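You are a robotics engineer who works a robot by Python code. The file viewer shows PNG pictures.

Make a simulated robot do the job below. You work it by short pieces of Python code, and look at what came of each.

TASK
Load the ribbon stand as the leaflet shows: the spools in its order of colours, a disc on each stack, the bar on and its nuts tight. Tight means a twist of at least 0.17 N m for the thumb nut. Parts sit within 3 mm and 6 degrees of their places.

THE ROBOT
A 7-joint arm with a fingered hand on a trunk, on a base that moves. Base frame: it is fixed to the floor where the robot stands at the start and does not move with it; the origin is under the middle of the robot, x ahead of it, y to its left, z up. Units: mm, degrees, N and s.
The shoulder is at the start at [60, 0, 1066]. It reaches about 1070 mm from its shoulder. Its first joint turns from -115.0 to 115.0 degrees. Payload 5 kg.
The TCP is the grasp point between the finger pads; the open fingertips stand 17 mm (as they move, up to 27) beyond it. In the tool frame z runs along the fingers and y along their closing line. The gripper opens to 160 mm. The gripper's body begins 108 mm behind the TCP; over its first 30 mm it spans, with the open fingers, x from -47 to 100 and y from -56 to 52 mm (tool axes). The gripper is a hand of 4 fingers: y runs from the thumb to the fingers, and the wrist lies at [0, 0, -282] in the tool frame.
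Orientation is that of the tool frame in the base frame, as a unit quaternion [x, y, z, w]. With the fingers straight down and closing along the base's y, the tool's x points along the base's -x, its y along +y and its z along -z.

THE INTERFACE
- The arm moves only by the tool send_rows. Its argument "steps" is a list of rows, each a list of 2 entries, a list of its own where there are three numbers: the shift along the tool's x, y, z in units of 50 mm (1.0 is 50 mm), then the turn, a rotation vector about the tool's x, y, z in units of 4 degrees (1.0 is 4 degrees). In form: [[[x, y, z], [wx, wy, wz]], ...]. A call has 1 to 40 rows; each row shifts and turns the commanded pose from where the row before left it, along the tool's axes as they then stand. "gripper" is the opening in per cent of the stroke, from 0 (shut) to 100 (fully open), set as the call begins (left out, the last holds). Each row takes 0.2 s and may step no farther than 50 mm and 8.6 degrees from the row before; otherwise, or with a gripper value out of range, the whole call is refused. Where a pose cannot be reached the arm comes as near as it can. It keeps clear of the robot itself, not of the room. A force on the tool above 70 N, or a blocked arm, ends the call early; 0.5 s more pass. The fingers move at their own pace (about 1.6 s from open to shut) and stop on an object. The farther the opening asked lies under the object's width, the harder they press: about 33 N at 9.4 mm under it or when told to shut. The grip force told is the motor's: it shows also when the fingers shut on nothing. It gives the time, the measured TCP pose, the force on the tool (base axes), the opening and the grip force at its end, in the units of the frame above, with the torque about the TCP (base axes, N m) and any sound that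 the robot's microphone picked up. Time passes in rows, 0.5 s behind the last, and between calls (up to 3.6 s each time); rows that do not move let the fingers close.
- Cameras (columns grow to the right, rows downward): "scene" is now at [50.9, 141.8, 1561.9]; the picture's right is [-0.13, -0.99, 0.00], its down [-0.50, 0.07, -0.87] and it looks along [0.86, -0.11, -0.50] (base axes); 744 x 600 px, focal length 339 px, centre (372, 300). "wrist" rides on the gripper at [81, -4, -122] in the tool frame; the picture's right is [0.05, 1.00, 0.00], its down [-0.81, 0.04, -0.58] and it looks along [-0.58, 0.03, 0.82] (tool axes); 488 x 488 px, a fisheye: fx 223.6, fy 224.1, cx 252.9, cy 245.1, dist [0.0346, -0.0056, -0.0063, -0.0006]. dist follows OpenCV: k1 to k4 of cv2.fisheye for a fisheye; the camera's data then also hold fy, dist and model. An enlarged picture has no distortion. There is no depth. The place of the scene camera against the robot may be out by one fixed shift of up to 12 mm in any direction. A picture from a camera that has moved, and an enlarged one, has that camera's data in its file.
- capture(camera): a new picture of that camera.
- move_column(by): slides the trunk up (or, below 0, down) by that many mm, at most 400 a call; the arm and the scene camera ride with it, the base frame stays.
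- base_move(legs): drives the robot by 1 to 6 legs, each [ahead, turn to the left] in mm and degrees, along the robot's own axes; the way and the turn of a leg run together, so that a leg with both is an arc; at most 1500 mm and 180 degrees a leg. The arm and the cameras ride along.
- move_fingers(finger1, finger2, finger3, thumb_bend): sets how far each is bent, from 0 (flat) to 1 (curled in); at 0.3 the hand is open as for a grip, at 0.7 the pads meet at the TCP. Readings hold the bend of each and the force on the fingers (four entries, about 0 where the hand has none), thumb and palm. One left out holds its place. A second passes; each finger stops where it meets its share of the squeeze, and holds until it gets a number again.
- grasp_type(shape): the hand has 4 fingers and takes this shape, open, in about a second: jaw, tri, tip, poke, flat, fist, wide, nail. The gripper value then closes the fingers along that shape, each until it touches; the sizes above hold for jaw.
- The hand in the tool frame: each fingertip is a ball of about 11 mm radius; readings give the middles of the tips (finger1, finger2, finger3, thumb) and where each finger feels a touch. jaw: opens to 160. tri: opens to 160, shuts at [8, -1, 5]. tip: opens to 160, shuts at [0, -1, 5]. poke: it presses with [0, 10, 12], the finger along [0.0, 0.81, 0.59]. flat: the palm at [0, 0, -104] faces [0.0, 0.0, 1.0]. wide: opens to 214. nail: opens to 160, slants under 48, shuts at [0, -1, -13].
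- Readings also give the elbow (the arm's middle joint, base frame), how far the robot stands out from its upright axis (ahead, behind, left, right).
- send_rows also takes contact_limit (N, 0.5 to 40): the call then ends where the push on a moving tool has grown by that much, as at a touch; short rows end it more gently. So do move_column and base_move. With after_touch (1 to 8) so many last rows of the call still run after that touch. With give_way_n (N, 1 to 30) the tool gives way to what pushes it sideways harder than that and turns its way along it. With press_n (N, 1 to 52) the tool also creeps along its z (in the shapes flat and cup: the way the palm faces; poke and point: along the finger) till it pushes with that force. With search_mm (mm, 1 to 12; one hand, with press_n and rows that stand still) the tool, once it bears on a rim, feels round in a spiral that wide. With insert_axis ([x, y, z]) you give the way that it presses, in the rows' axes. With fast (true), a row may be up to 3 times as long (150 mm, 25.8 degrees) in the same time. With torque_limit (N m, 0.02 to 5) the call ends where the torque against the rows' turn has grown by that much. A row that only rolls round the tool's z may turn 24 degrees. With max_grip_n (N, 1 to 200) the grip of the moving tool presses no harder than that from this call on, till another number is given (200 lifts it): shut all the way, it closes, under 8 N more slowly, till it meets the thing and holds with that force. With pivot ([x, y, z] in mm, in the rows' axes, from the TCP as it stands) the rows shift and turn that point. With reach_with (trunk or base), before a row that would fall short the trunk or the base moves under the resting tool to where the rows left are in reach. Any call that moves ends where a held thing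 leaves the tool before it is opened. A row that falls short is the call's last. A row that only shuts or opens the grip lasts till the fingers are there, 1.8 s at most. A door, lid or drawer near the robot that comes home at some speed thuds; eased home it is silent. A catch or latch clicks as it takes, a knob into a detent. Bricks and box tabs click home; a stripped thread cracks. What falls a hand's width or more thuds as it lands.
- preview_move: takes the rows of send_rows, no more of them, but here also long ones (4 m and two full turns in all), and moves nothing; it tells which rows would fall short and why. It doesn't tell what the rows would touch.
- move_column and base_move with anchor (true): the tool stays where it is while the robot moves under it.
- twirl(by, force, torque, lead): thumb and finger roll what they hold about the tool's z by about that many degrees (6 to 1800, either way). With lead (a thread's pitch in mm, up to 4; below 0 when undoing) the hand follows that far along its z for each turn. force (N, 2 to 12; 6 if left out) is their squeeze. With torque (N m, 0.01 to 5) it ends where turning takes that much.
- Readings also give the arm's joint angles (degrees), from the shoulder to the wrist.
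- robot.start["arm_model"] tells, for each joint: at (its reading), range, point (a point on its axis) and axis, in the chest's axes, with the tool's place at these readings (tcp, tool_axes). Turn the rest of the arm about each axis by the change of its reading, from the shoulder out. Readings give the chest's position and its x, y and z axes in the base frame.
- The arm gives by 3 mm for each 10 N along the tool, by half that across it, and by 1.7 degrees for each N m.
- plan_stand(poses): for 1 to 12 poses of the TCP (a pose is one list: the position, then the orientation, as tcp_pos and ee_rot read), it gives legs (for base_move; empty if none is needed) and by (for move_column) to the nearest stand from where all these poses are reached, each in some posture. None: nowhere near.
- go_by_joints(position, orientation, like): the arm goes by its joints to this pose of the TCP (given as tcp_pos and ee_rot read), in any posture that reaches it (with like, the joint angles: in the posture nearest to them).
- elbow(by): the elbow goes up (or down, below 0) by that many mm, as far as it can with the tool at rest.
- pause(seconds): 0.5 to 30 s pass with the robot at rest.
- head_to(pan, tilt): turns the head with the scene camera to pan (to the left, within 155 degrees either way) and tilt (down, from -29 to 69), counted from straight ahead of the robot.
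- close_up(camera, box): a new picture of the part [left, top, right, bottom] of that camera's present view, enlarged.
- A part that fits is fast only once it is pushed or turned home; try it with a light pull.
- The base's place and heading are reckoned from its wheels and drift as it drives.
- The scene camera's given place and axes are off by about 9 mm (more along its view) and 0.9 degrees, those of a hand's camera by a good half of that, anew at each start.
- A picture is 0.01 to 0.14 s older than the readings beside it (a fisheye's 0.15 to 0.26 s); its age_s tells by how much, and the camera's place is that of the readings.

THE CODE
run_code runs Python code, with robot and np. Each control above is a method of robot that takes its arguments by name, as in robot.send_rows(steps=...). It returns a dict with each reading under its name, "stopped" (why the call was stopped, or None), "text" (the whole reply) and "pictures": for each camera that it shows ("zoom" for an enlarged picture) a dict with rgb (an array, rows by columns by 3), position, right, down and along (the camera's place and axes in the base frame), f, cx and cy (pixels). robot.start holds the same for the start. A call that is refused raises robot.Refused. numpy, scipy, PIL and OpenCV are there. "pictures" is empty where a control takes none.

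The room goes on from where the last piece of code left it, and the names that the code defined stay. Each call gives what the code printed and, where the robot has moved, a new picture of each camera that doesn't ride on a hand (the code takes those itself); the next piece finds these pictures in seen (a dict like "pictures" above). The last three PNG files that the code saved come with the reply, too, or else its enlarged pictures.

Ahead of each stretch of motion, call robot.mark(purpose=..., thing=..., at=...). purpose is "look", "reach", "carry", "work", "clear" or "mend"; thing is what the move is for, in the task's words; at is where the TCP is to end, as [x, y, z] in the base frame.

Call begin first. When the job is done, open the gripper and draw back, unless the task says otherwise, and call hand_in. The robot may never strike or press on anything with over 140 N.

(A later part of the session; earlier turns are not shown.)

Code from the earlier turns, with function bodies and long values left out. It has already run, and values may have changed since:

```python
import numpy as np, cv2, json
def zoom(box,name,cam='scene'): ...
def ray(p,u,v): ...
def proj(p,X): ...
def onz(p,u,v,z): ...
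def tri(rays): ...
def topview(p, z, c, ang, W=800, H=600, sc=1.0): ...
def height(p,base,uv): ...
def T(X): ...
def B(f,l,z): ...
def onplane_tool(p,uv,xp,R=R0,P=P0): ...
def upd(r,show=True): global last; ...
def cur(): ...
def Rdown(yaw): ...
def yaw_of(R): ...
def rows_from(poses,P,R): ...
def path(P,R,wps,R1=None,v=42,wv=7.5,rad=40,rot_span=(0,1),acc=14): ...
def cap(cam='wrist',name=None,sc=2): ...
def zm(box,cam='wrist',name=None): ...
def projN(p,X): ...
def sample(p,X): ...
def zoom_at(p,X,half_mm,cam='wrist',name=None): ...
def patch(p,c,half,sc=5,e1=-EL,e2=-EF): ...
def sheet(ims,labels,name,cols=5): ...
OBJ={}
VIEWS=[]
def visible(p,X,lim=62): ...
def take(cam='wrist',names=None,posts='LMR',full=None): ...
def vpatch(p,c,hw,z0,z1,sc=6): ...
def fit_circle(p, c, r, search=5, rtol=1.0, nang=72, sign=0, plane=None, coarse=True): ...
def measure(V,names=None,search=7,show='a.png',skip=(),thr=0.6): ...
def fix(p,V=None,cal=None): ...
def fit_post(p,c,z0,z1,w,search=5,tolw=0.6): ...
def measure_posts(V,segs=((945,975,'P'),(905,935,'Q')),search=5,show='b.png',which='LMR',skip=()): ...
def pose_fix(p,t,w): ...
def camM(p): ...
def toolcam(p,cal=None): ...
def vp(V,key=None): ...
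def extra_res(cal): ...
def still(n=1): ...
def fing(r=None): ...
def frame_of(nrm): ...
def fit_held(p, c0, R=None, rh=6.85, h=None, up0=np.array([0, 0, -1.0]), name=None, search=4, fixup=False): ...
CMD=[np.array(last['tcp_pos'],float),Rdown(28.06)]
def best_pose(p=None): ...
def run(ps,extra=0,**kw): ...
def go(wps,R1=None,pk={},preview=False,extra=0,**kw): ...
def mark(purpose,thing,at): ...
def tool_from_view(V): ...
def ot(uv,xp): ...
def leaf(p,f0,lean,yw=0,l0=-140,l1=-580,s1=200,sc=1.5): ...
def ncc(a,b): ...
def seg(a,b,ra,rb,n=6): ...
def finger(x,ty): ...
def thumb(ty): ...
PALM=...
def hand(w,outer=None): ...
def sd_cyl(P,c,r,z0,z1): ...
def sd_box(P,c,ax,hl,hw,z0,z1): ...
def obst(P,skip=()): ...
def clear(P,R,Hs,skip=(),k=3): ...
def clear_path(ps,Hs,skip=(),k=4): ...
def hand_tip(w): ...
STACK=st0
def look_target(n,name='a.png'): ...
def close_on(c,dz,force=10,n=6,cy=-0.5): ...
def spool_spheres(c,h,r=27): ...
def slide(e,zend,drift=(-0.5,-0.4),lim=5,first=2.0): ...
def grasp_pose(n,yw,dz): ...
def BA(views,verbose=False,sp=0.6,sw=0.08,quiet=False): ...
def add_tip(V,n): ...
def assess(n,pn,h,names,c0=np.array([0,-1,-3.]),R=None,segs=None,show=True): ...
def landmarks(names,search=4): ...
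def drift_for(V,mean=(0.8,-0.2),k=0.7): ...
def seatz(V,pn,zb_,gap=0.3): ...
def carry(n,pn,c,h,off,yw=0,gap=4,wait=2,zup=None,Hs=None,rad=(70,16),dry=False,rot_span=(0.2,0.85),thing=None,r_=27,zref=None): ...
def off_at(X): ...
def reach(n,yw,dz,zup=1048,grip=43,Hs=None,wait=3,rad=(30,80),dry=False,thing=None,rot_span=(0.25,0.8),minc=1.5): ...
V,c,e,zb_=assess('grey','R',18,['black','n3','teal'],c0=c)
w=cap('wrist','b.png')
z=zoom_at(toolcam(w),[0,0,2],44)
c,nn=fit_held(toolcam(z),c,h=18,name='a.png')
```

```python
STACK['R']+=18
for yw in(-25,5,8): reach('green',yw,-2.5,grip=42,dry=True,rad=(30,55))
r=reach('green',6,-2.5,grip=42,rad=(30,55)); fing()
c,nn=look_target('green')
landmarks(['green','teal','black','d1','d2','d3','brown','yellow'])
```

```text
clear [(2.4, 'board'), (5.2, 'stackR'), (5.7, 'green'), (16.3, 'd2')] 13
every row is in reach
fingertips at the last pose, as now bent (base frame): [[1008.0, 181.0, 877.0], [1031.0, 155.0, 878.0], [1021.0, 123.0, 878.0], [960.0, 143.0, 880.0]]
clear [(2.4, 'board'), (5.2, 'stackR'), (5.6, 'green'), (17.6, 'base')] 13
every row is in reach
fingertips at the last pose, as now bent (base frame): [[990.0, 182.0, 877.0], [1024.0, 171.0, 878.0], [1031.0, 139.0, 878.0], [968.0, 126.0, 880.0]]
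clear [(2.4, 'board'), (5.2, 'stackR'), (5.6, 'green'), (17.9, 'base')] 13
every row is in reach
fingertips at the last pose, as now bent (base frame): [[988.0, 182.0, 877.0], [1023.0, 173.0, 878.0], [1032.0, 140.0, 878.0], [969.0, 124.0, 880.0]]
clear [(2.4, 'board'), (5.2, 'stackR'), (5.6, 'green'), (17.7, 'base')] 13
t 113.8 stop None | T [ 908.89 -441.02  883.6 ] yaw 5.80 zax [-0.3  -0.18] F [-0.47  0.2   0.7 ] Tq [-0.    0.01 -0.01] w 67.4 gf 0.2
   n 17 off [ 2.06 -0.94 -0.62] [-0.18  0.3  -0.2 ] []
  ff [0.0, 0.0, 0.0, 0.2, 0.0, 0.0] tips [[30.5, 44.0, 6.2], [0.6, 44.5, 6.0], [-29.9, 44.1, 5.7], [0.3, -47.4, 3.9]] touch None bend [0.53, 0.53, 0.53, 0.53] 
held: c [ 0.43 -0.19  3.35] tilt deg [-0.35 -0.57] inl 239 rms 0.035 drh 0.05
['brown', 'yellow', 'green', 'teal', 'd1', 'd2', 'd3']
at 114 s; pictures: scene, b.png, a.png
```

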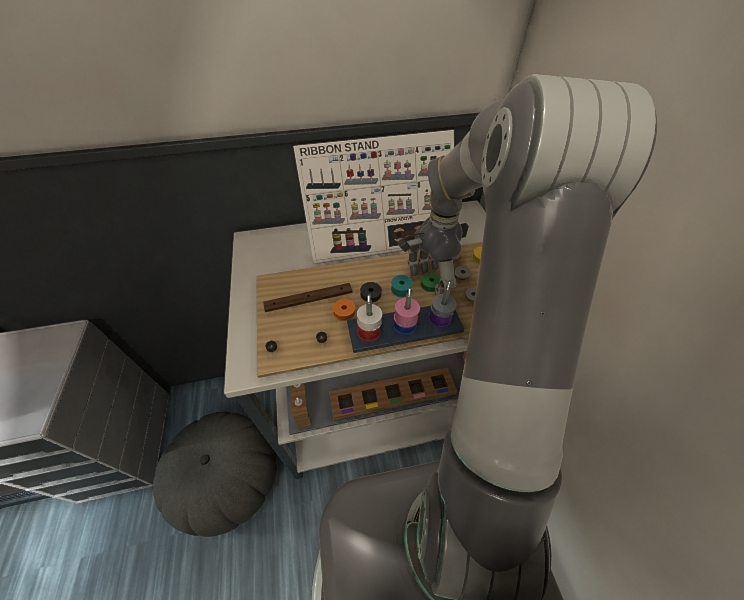

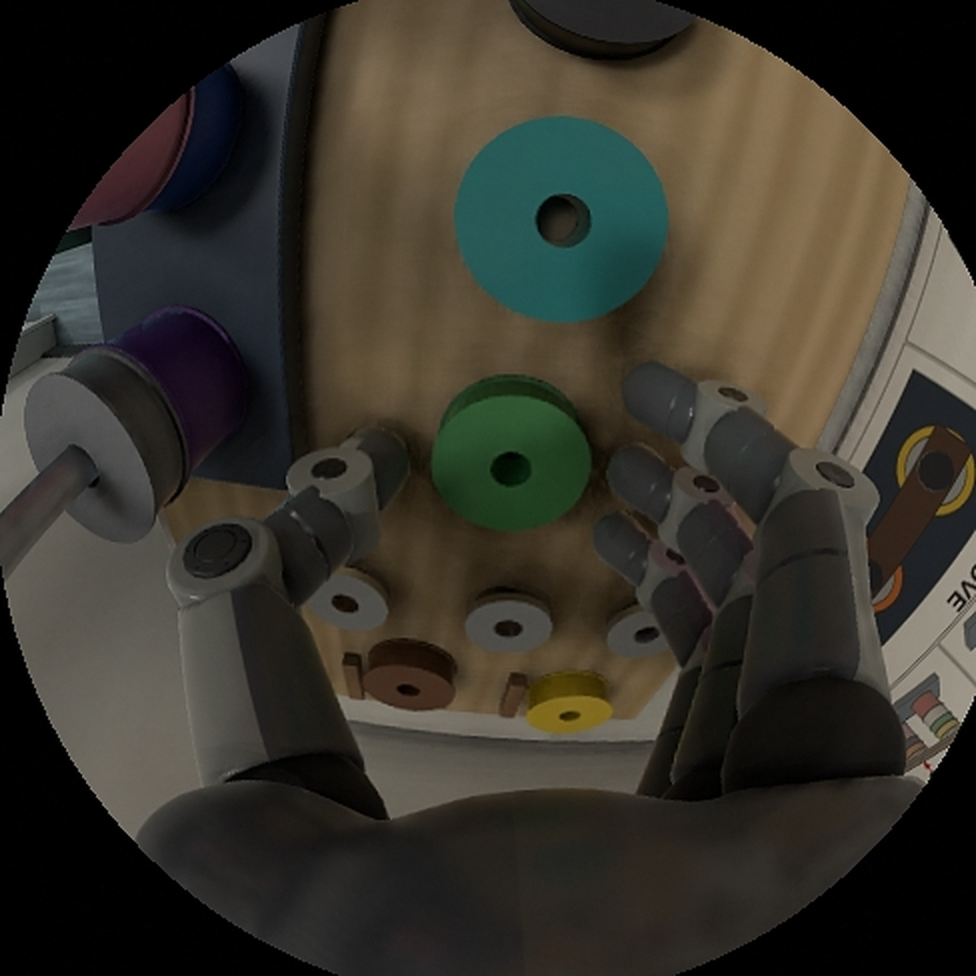

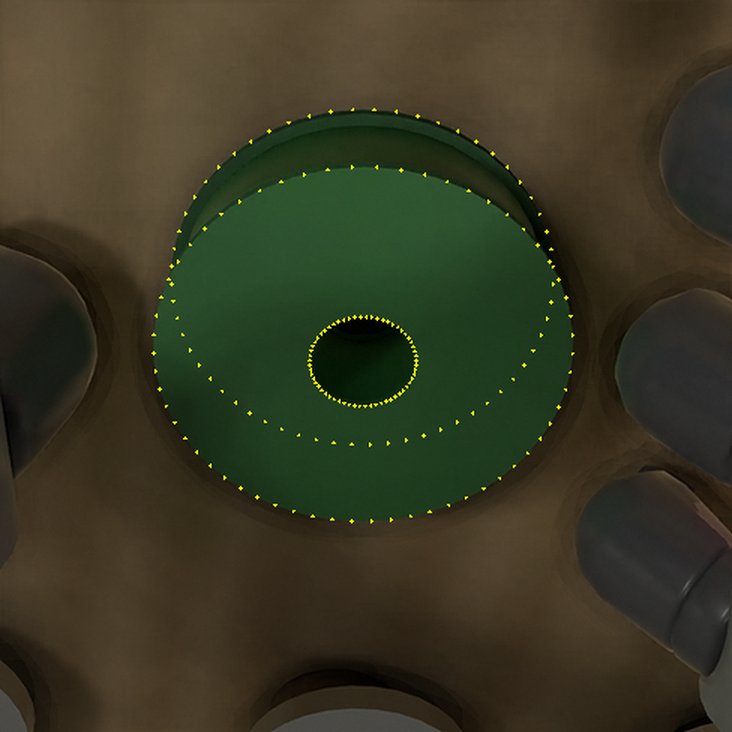

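```python
VIEWS[-1]['sp']=1.0
r=close_on(c,-1.4,n=11,cy=-1.3)
c,nn=look_target('green')
```

```text
t 116.7 stop None | T [ 908.23 -440.57  882.4 ] yaw 5.80 zax [-0.26 -0.02] F [ 0.27 -0.31  0.9 ] Tq [ 0.06  0.02 -0.04] w 39.1 gf 10.3
   n 12 off [ 0.34 -1.03  0.14] [-0.02  0.26 -0.2 ] []
  ff [4.4, 0.0, 0.7, 0.1, 4.9, 0.0] tips [[29.6, 14.3, 6.3], [-0.4, 34.7, 5.3], [-30.4, 18.8, 5.1], [0.3, -40.0, 3.5]] touch [[24.2, 10.7, 9.4], None, [-22.7, 14.8, 6.5], [0.4, -28.3, 4.5]] bend [0.68, 0.58, 0.66, 0.57] 
held: c [-0.24 -3.3   1.42] tilt deg [0.4  0.11] inl 222 rms 0.042 drh 0.05
at 117 s; pictures: scene, b.png, a.png
```

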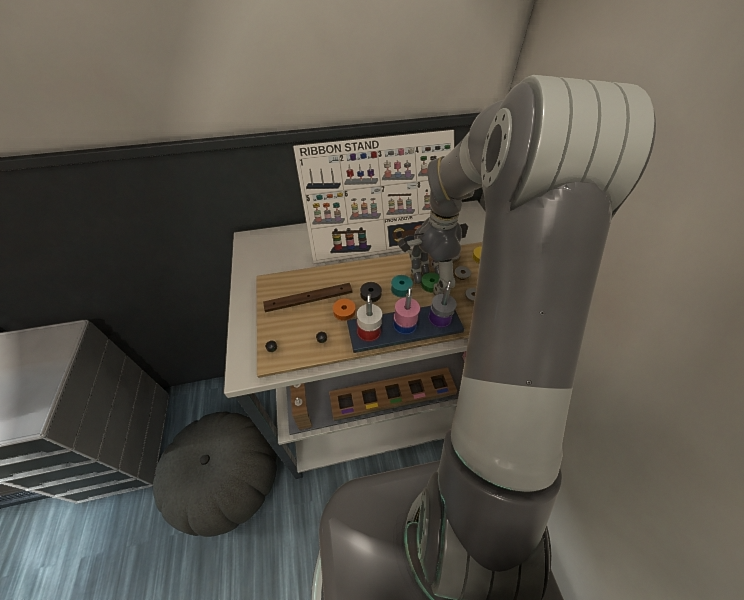

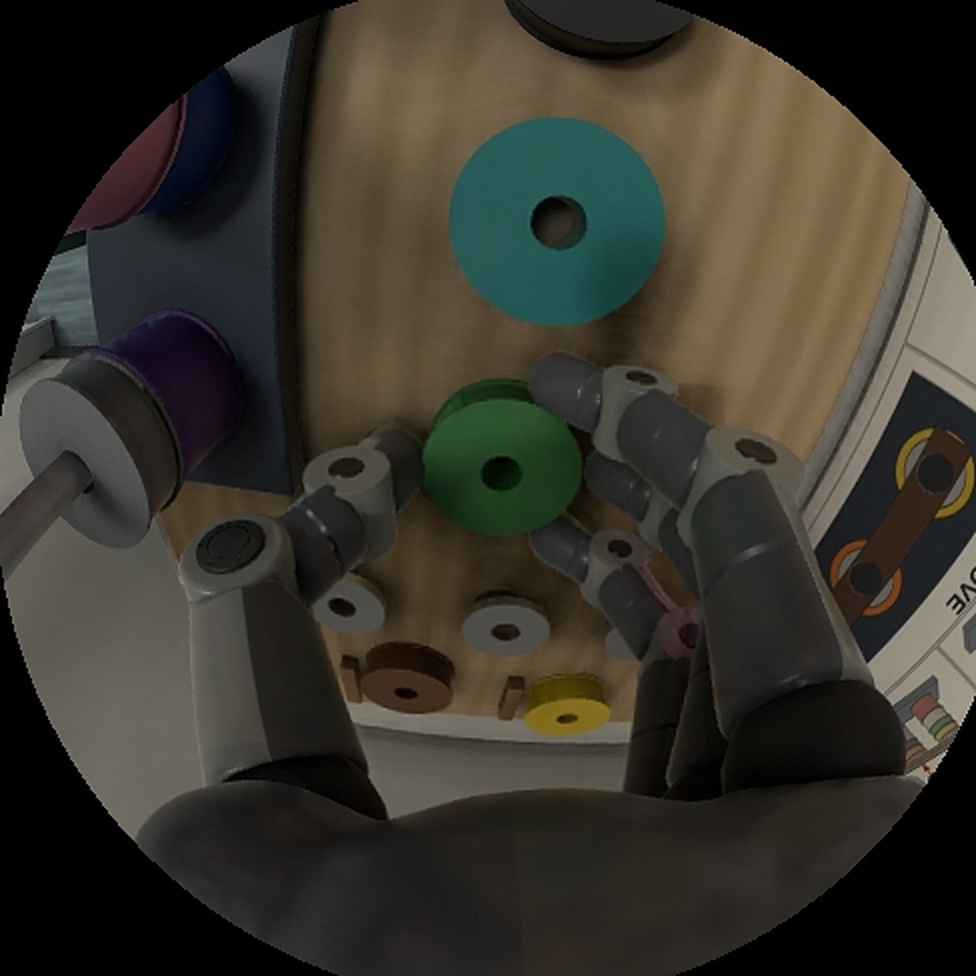

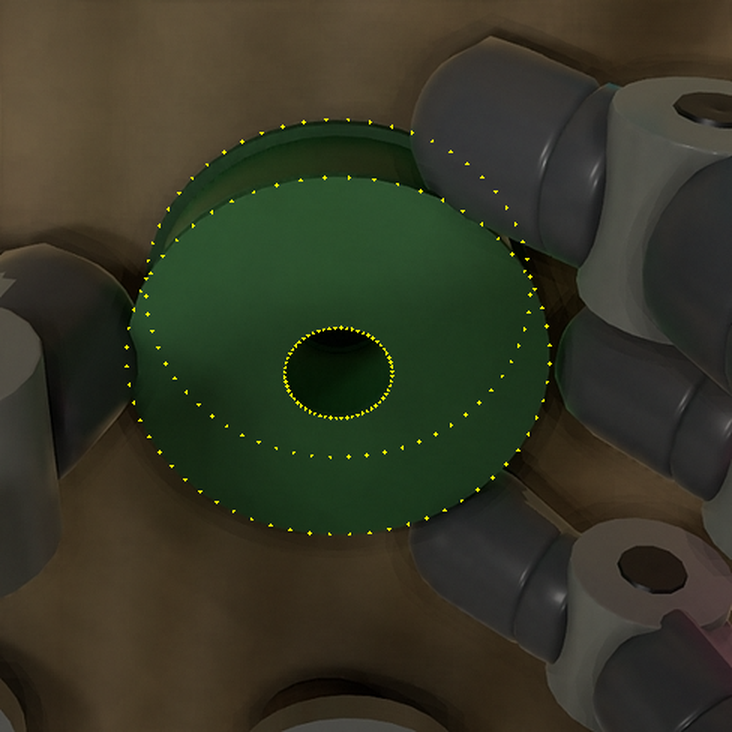

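```python
r=carry('green','L',np.array([-0.4,-2.2,1.2]),18,B(1.5,0.2,0),wait=0)
V,c,e,zb_=assess('green','L',18,['orange','b3','b2','brown','d3','n2'],c0=c)
```

```text
clear [(11.5, 'teal'), (14.9, 'postL'), (19.0, 'stackR'), (29.1, 'base')]
t 120.2 stop None | T [ 790.29 -248.19 1009.6 ] yaw 0.16 zax [-0.1  -0.31] F [ 0.05 -0.28 -0.2 ] Tq [ 0.01 -0.02 -0.03] w 37.2 gf 7.2
   n 17 off [1.44 2.23 0.9 ] [-0.31  0.1   0.16] []
  ff [4.5, 1.2, 1.8, 0.1, 6.7, 0.1] tips [[30.0, 14.9, 7.5], [0.2, 34.1, 5.8], [-30.1, 18.5, 6.1], [0.3, -38.7, 4.4]] touch [[22.6, 11.5, 7.2], [0.9, 25.9, 5.1], [-23.6, 13.0, 5.5], [0.5, -29.0, 4.4]] bend [0.68, 0.58, 0.66, 0.57] 
rms 0.56 cal [-2.55  0.64 -0.86] [-0.13  0.31  0.22] R [26.86 20.91] big [('0 grey R', -4.2), ('1 purple R', -3.1)] posts [array([ 788.07, -250.46]), array([ 787.78, -335.25]), array([ 787.55, -420.13])]
held: c [-0.44 -2.38  0.86] tilt deg [-0.11  0.56] inl 194 rms 0.042 drh 0.07
seen ['brown', 'orange', 'd3', 'b2', 'b3', 'n2'] tool-cmd [2.28 0.27 0.02] tool-read [ 0.84 -1.96 -0.88]
bottom z 989.9 err f,l [ 0.48 -0.21] top err [ 0.69 -0.15] tilt [0.67 0.18]
at 120 s; pictures: scene, b.png, c.png, a.png
```

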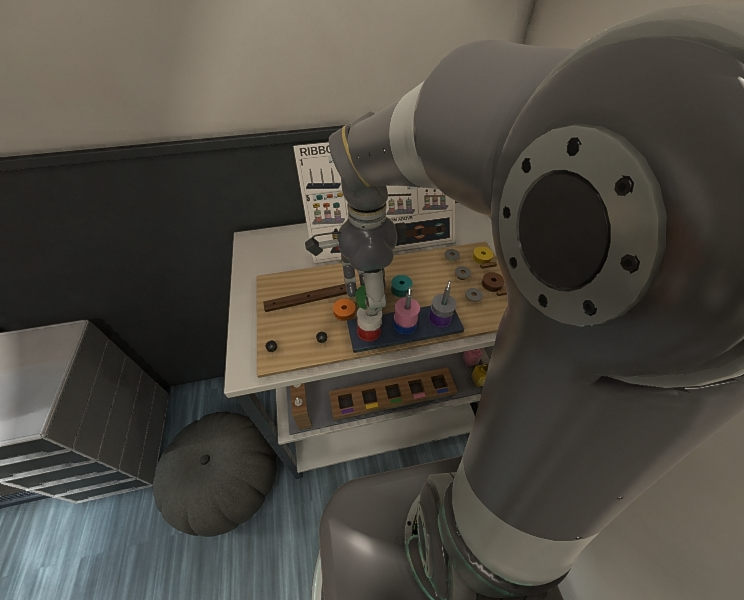

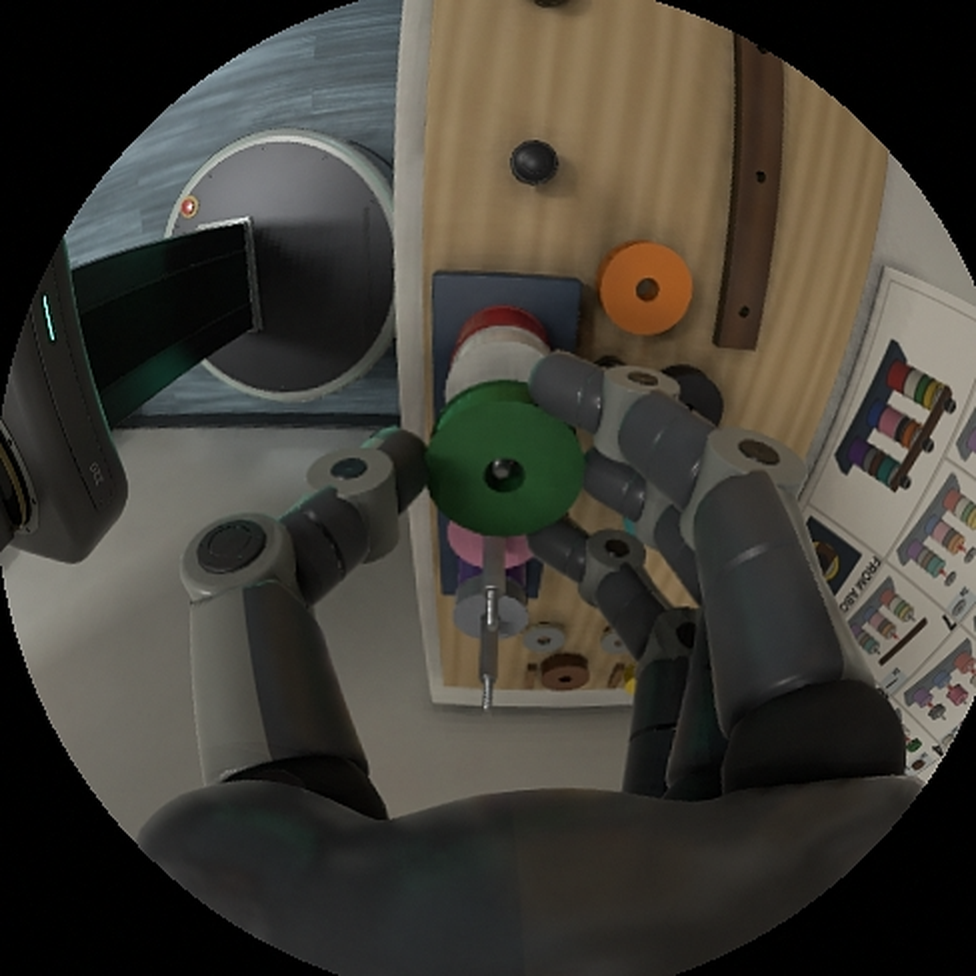

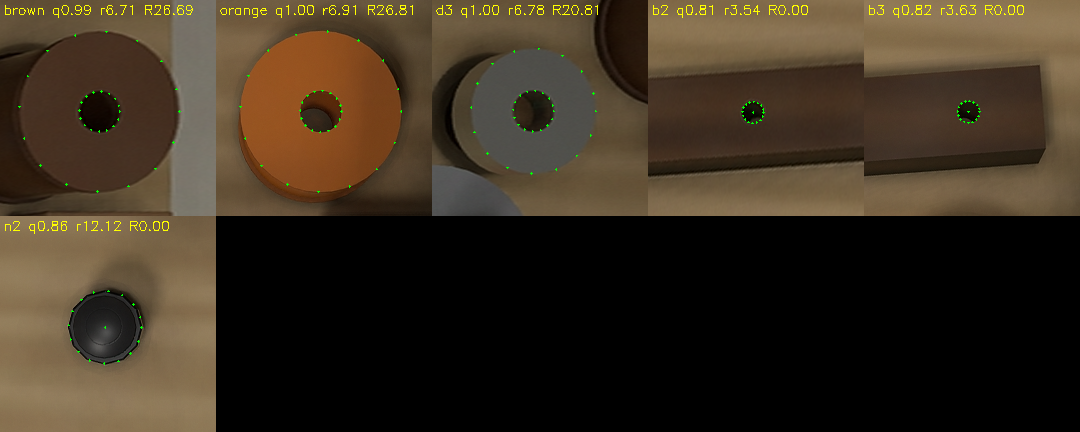

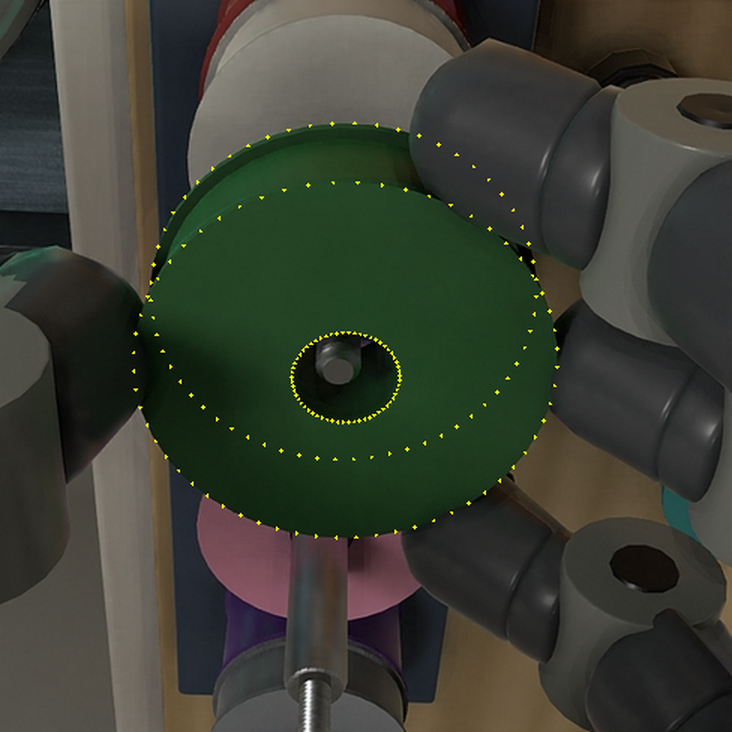

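```python
r=slide(B(0.65,-0.2,0),seatz(V,'L',zb_,0.6),drift=drift_for(V,(1.6,0.3)))
w=cap('wrist','b.png'); z=zoom_at(toolcam(w),[0,0,2],44); c,nn=fit_held(toolcam(z),c,h=18,name='a.png')
```

```text
t 123.0 stop None | T [ 790.22 -249.36  964.  ] yaw 0.16 zax [-0.1  -0.31] F [ 0.06  0.44 -0.4 ] Tq [ 0.   -0.01  0.01] w 37.2 gf 7.3
   off [1.8  0.88 1.56]
  ff [4.5, 1.2, 1.9, 0.0, 6.7, 0.0] tips [[30.0, 14.9, 7.5], [0.2, 34.1, 5.8], [-30.1, 18.5, 6.1], [0.3, -38.7, 4.4]] touch [[23.0, 11.0, 6.9], [0.1, 25.1, 6.5], [-23.3, 14.1, 6.3], [0.1, -28.6, 4.4]] bend [0.68, 0.58, 0.66, 0.57] 
held: c [-0.48 -2.39  0.95] tilt deg [-0.08  0.54] inl 181 rms 0.055 drh 0.07
at 123 s; pictures: scene, b.png, a.png
```

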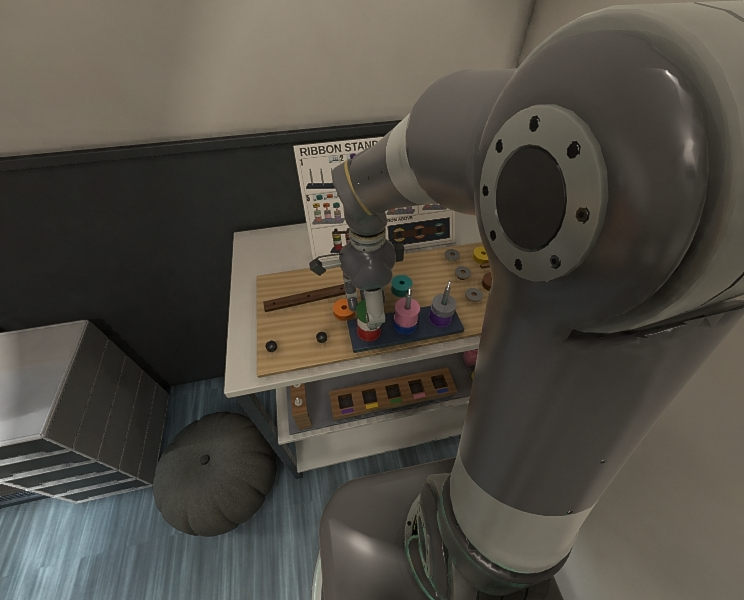

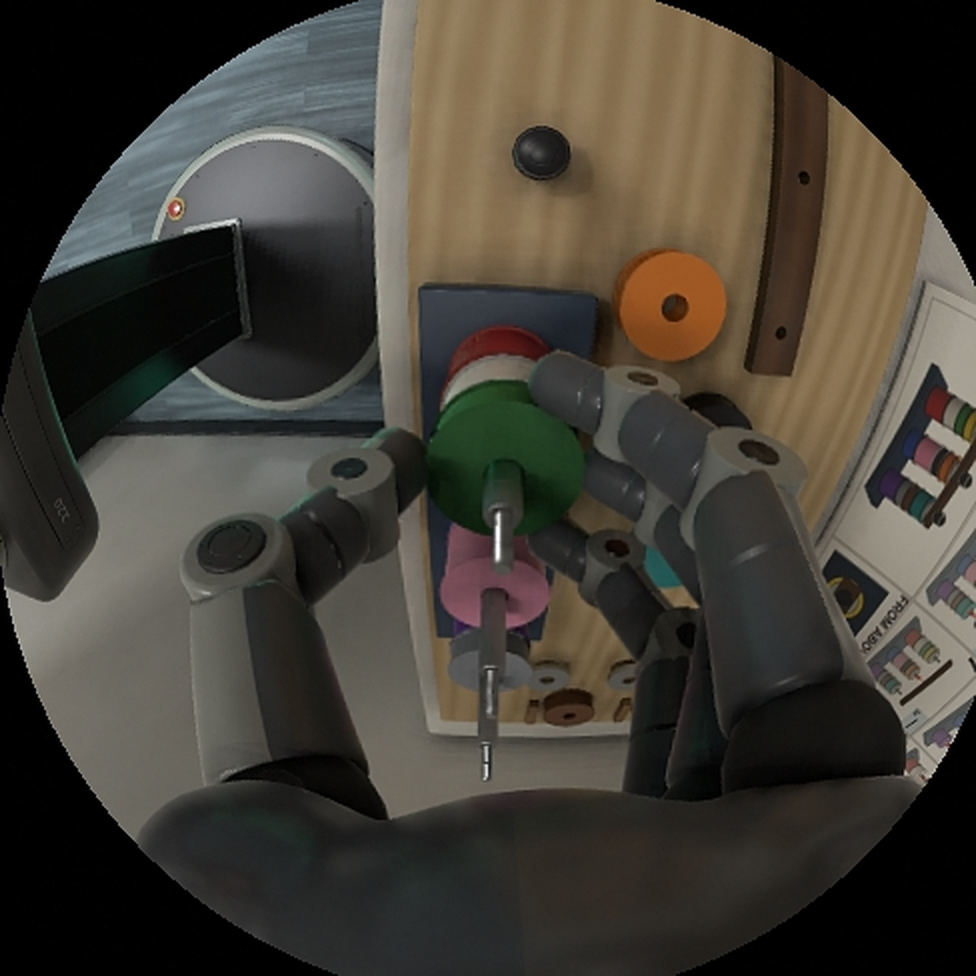

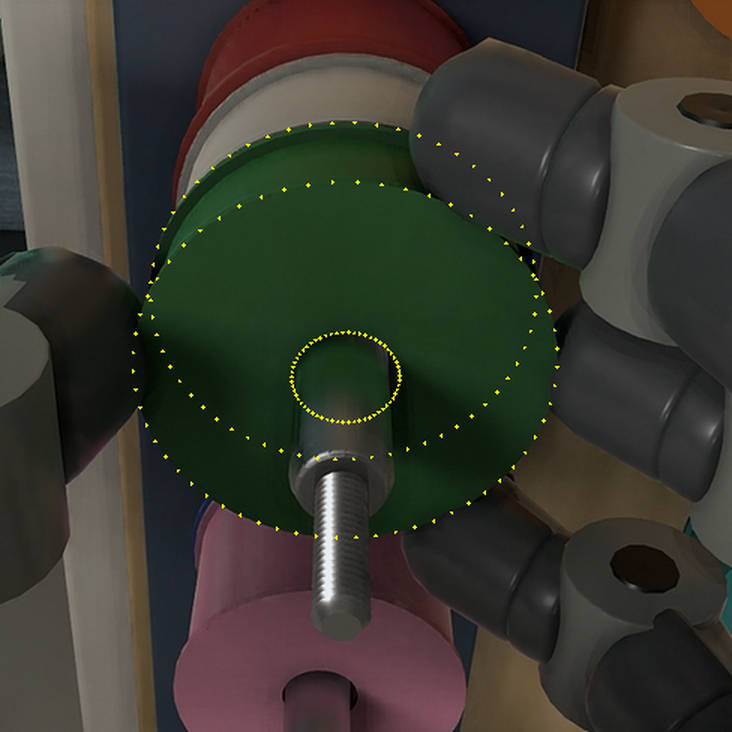

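```python
STACK['L']+=18
mark('clear','green spool',CMD[0])
r=upd(robot.grasp_type(shape='tip')); fing()
w=cap('wrist','b.png'); s=cap('scene'); zoom_at(s,cur()[0]+[0,0,40],150,'scene','a.png')
```

```text
t 123.9 stop None | T [ 790.08 -249.38  964.1 ] yaw 0.16 zax [ 0.01 -0.26] F [ 0.2   0.47 -0.1 ] Tq [ 0.01 -0.01  0.03] w 160.0 gf 0.1
  ff [0.0, 0.0, 0.1, 0.0, 0.1, 0.1] tips [[29.7, 121.2, -11.3], [0.3, 88.3, 7.2], [-30.0, 120.7, -12.0], [0.1, -88.7, 5.9]] touch None bend [0.04, 0.3, 0.04, 0.3]
at 124 s; pictures: scene, b.png, a.png
```

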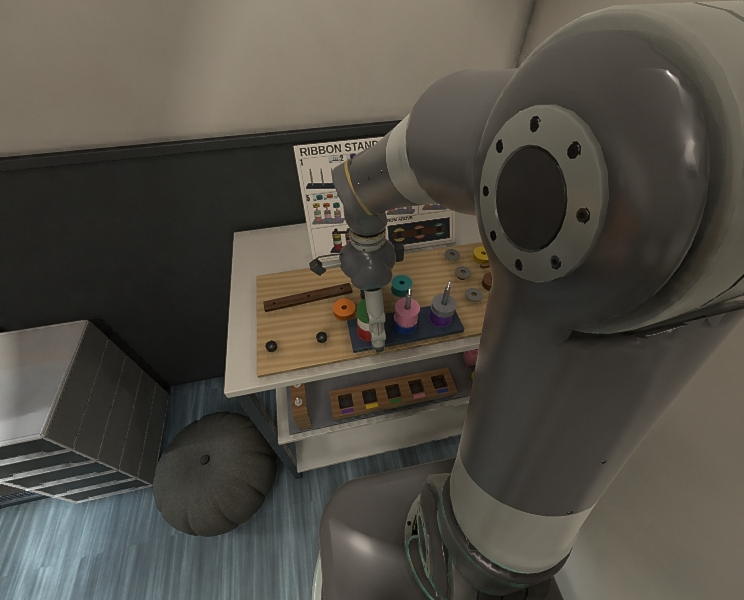

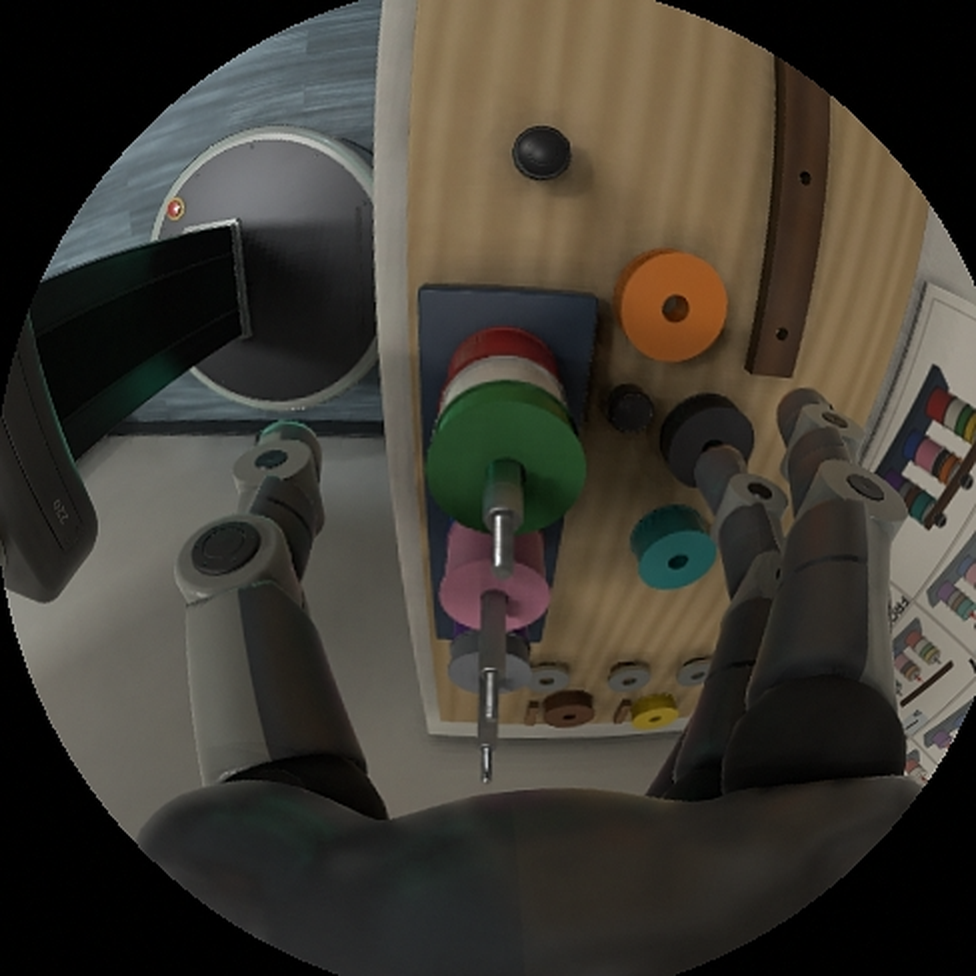

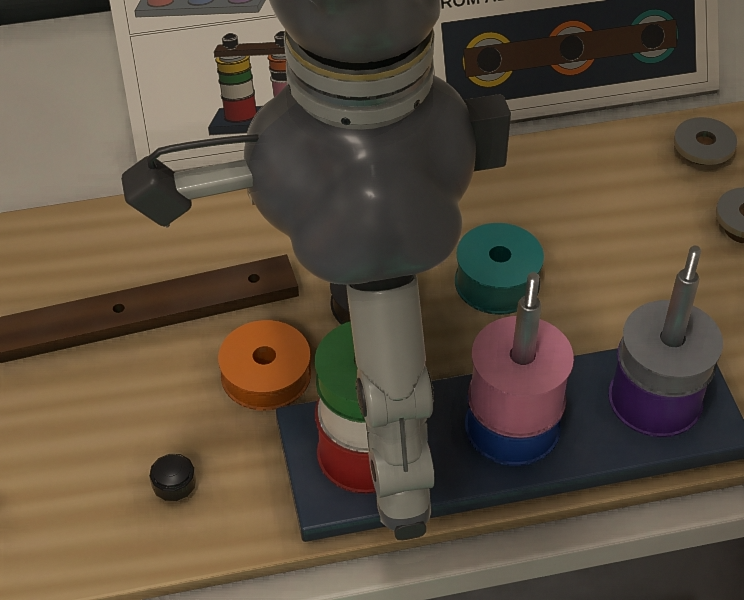

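```python
def hand_tip(w):
    ty=w/2+10.6; 
    def out(x): return np.r_[seg((x,121,-12),(x,104,-35),11,13.5,4),seg((x,104,-35),(x,77,-65),13.5,15,5),seg((x,77,-65),(x,42,-112),15,15,6)]
    return np.r_[out(30),finger(0,ty),out(-30),thumb(ty+2),PALM]
for yw in(15,20,25,30,35): reach('black',yw,-2.5,grip=41,dry=True,rad=(30,50),Hs=hand_tip(66),wait=0)
X=OBJ['black']['X']
for yw in(15,20,25,30,35): print(yw,clear(X+[0,0,1.5],Rdown(yw),hand_tip(66),('black','board'),4))
```

```text
clear [(2.9, 'board'), (4.9, 'black'), (5.3, 'stackL'), (5.4, 'n3')] 12
every row is in reach
fingertips at the last pose, as now bent (base frame): [[964.0, 393.0, 895.0], [967.0, 350.0, 877.0], [1010.0, 354.0, 896.0], [850.0, 214.0, 879.0]]
clear [(2.9, 'board'), (4.9, 'black'), (5.3, 'stackL'), (9.3, 'n3')] 12
every row is in reach
fingertips at the last pose, as now bent (base frame): [[954.0, 398.0, 895.0], [960.0, 355.0, 877.0], [1003.0, 363.0, 896.0], [856.0, 210.0, 879.0]]
clear [(2.9, 'board'), (5.0, 'black'), (5.3, 'stackL'), (13.1, 'n3')] 12
every row is in reach
fingertips at the last pose, as now bent (base frame): [[944.0, 401.0, 895.0], [954.0, 359.0, 877.0], [995.0, 370.0, 896.0], [862.0, 205.0, 879.0]]
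clear [(2.9, 'board'), (5.0, 'black'), (5.3, 'stackL'), (13.3, 'bar')] 12
every row is in reach
fingertips at the last pose, as now bent (base frame): [[933.0, 404.0, 895.0], [947.0, 363.0, 877.0], [987.0, 378.0, 896.0], [869.0, 202.0, 879.0]]
clear [(2.9, 'board'), (5.0, 'black'), (5.3, 'stackL'), (10.0, 'bar')] 12
every row is in reach
fingertips at the last pose, as now bent (base frame): [[923.0, 406.0, 895.0], [940.0, 366.0, 877.0], [979.0, 385.0, 896.0], [876.0, 199.0, 879.0]]
15 [(5.4, 'n3'), (20.2, 'stackM'), (20.5, 'base'), (24.1, 'bar')]
20 [(9.4, 'n3'), (18.7, 'stackM'), (20.2, 'bar'), (21.7, 'base')]
25 [(13.3, 'n3'), (16.5, 'bar'), (18.3, 'stackM'), (23.3, 'base')]
30 [(13.0, 'bar'), (17.2, 'n3'), (18.9, 'stackM'), (25.1, 'base')]
35 [(9.7, 'bar'), (20.6, 'stackM'), (21.1, 'n3'), (24.5, 'teal')]
at 124 s; pictures: scene
```

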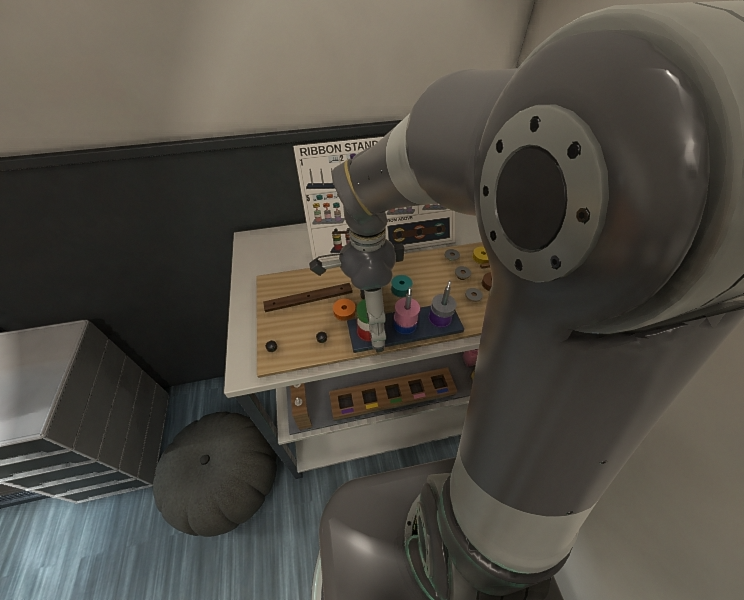

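```python
r=reach('black',27,-2.0,grip=43,rad=(30,50),Hs=hand_tip(69),wait=0); fing()
c,nn=look_target('black')
landmarks(['black','teal','orange','b3','b2','n3','d2','d1'])
```

```text
clear [(2.4, 'board'), (6.5, 'black'), (6.8, 'stackL'), (14.7, 'bar')] 12
t 126.8 stop None | T [ 908.   -280.19  884.1 ] yaw 26.89 zax [-0.17 -0.15] F [-0.7  -0.85  0.3 ] Tq [0.02 0.02 0.02] w 68.1 gf 0.1
   n 13 off [ 0.89  0.32 -0.18] [-0.15  0.17 -0.11] []
  ff [0.0, 0.0, 0.0, 0.0, 0.1, 0.0] tips [[30.6, 125.1, -15.2], [-0.8, 43.7, 6.3], [-29.9, 123.4, -14.3], [0.5, -46.9, 4.1]] touch None bend [0.01, 0.53, 0.02, 0.53] 
held: c [ 0.31 -0.71  3.08] tilt deg [-0.35 -0.44] inl 236 rms 0.046 drh 0.05
['teal', 'black', 'orange', 'd1', 'b2', 'n3']
at 127 s; pictures: scene, b.png, a.png
```

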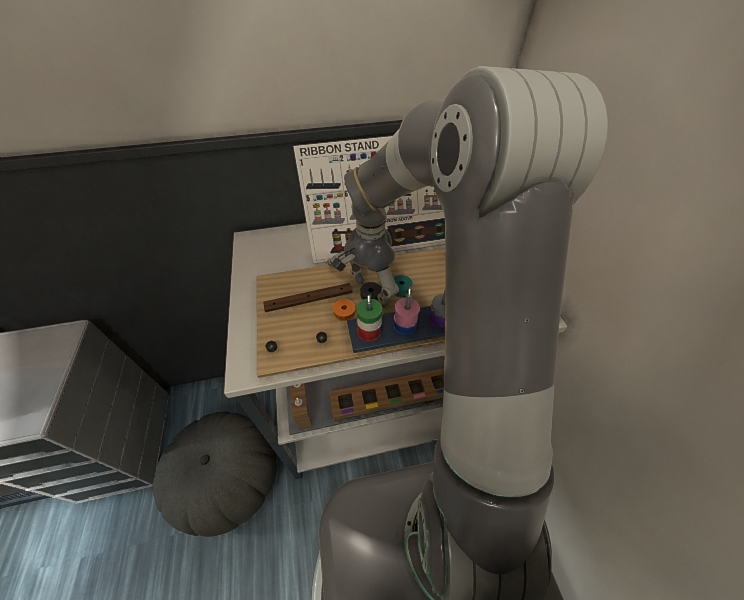

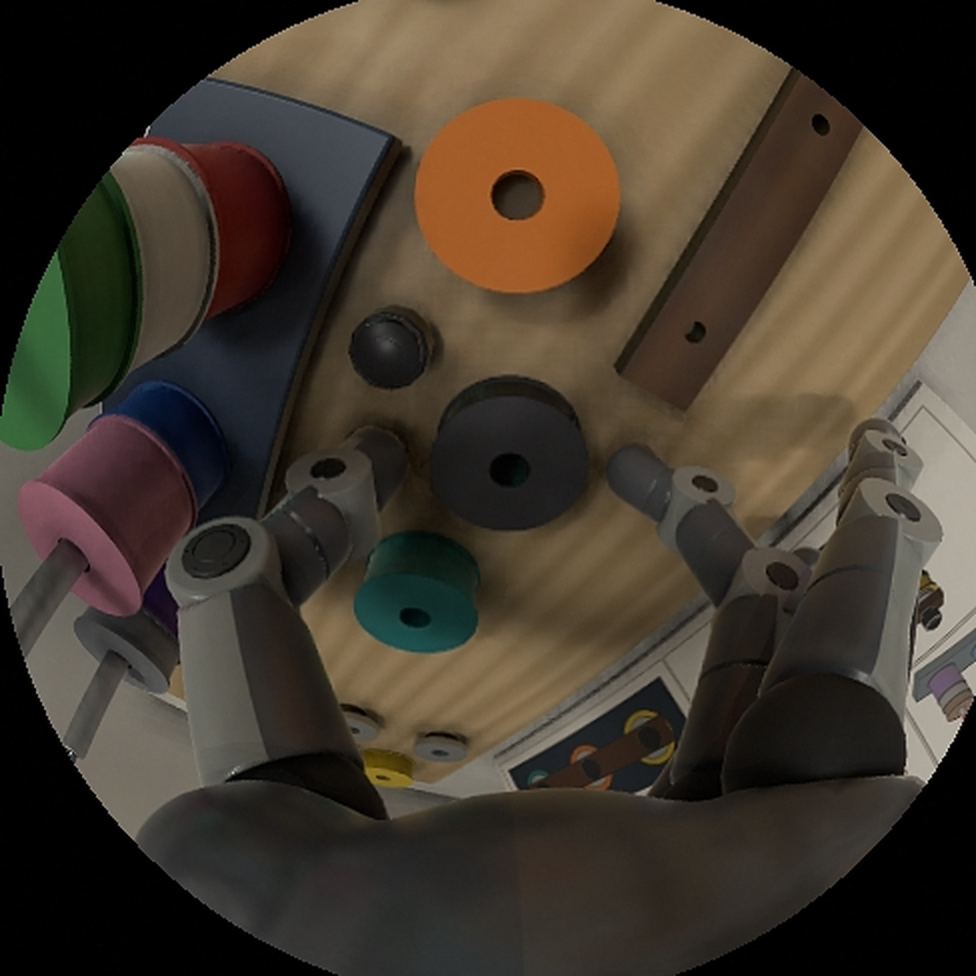

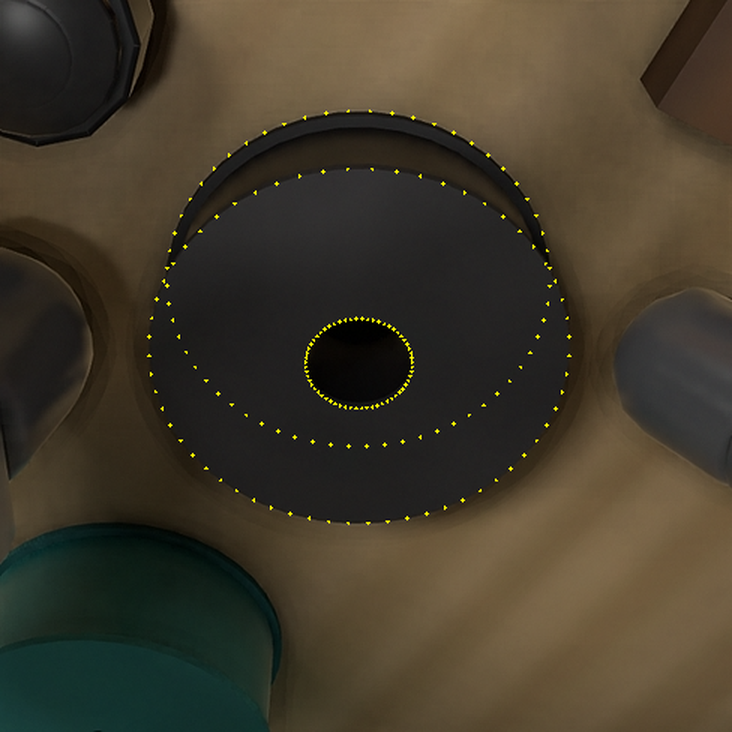

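```python
VIEWS[-1]['sp']=1.0
r=close_on(c,-0.8,n=7,cy=-1.0)
c,nn=look_target('black')
```

```text
t 128.8 stop None | T [ 908.42 -277.81  881.  ] yaw 26.89 zax [-0.17 -0.15] F [ 0.14  0.03 -0.1 ] Tq [ 0.01  0.01 -0.01] w 48.4 gf 9.9
   n 8 off [ 1.19  2.3  -1.01] [-0.15  0.17 -0.11] []
  ff [0.1, 9.4, 0.0, 0.0, 9.5, 0.0] tips [[29.5, 101.9, 2.5], [-0.2, 34.4, 6.2], [-29.9, 104.3, -0.4], [0.1, -37.3, 4.2]] touch [None, [1.7, 27.1, 5.7], None, [-0.2, -27.7, 3.4]] bend [0.21, 0.58, 0.18, 0.58] 
held: c [-0.48 -1.25  0.02] tilt deg [-0.49 -0.19] inl 213 rms 0.039 drh 0.06
at 129 s; pictures: scene, b.png, a.png
```

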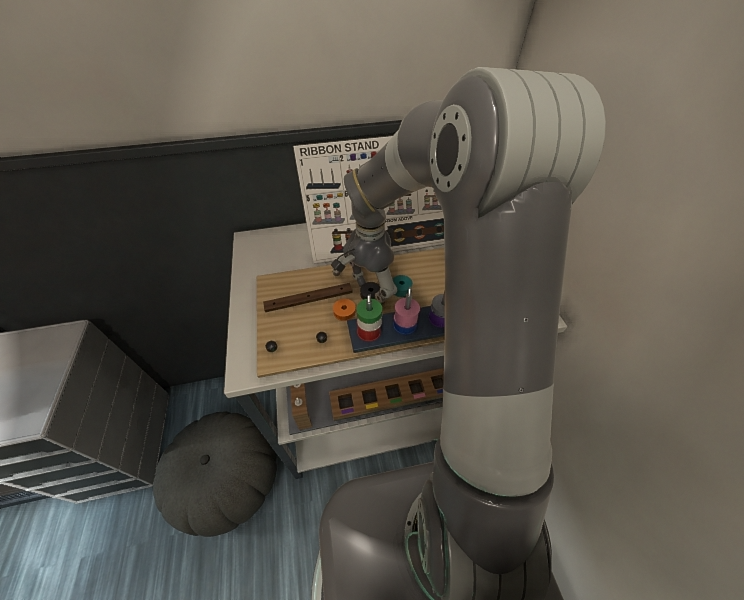

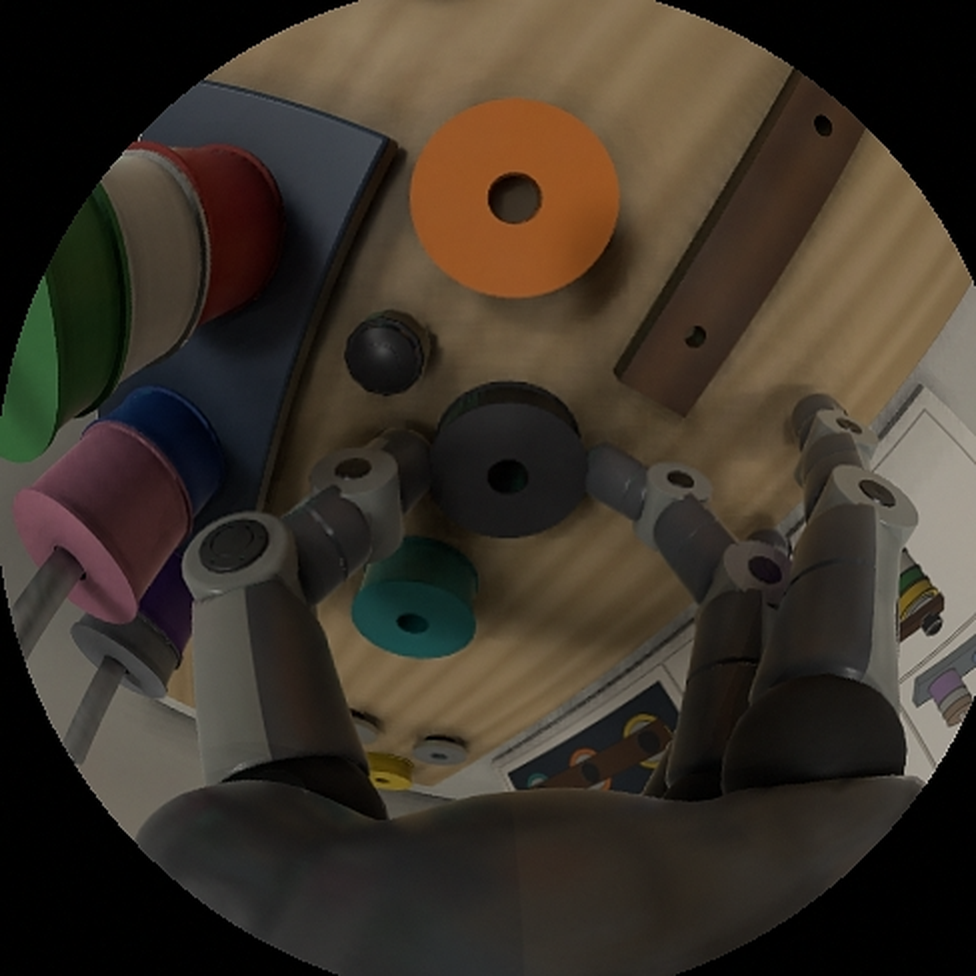

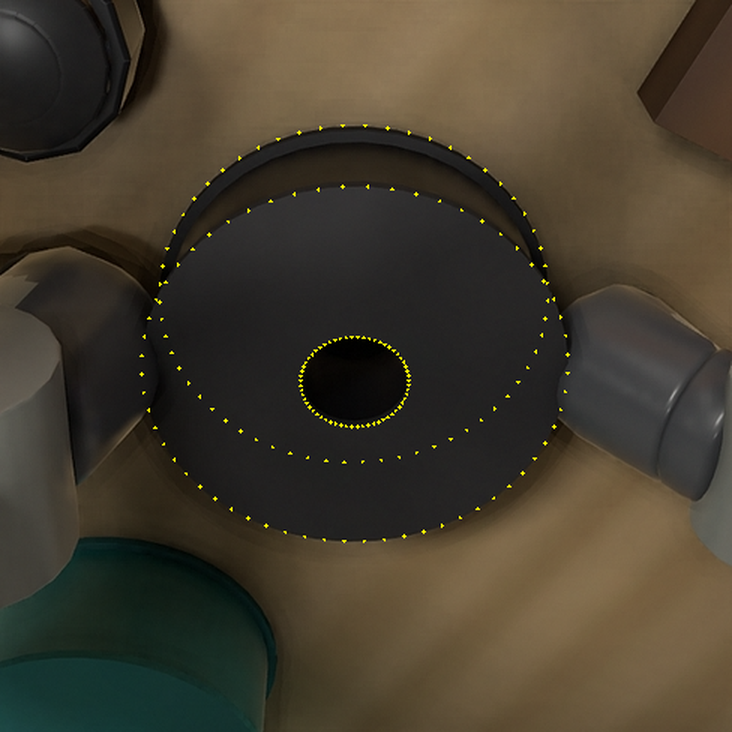

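```python
def hand_tip2(w,oy=100,oz=3):
    ty=w/2+10.6; 
    def out(x): return np.r_[seg((x,oy,oz),(x,oy-10,oz-26),11,13.5,4),seg((x,oy-10,oz-26),(x,71,-62),13.5,15,5),seg((x,71,-62),(x,42,-112),15,15,6)]
    return np.r_[out(30),finger(0,ty),out(-30),thumb(ty+2),PALM]
r=carry('black','M',c,18,B(1.6,0.4,0),wait=0,Hs=hand_tip2(50),rad=(55,16),rot_span=(0.3,0.9))
V,c,e,zb_=assess('black','M',18,['orange','b3','brown','d3','d2','n2','n3','teal'],c0=c)
```

```text
clear [(14.6, 'n3'), (14.8, 'postM'), (20.9, 'bar'), (21.6, 'stackM')]
t 132.1 stop None | T [ 789.39 -334.11 1005.8 ] yaw 0.06 zax [-0.36  0.2 ] F [-0.34 -0.5  -0.5 ] Tq [ 0.04 -0.04 -0.01] w 48.2 gf 10.1
   n 15 off [ 1.96  1.05 -1.72] [0.2  0.36 0.06] []
  ff [0.0, 9.5, 0.0, 0.1, 9.6, 0.1] tips [[30.2, 96.1, 4.8], [-0.2, 34.4, 6.2], [-30.3, 94.8, 3.8], [0.1, -37.3, 4.2]] touch [None, [0.9, 26.0, 5.5], None, [-1.1, -26.9, 3.9]] bend [0.26, 0.58, 0.27, 0.58] 
tip L [-0.72  0.42] 1.98 1.0 [-0.33  0.02] False
rms 0.55 cal [-2.49  0.64 -0.87] [-0.13  0.3   0.22] R [26.87 20.92] big [('0 grey R', -4.2), ('1 purple R', -3.1)] posts [array([ 788.07, -250.38]), array([ 787.78, -335.2 ]), array([ 787.53, -420.1 ])]
held: c [-0.63 -1.16  0.18] tilt deg [-0.41 -0.17] inl 196 rms 0.040 drh 0.06
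seen ['brown', 'teal', 'orange', 'd2', 'd3', 'b3', 'n2', 'n3'] tool-cmd [ 1.99 -0.5  -1.84] tool-read [ 0.03 -1.56 -0.12]
bottom z 987.5 err f,l [ 0.44 -0.92] top err [ 0.48 -1.1 ] tilt [ 0.14 -0.57]
at 132 s; pictures: scene, b.png, c.png, a.png
```

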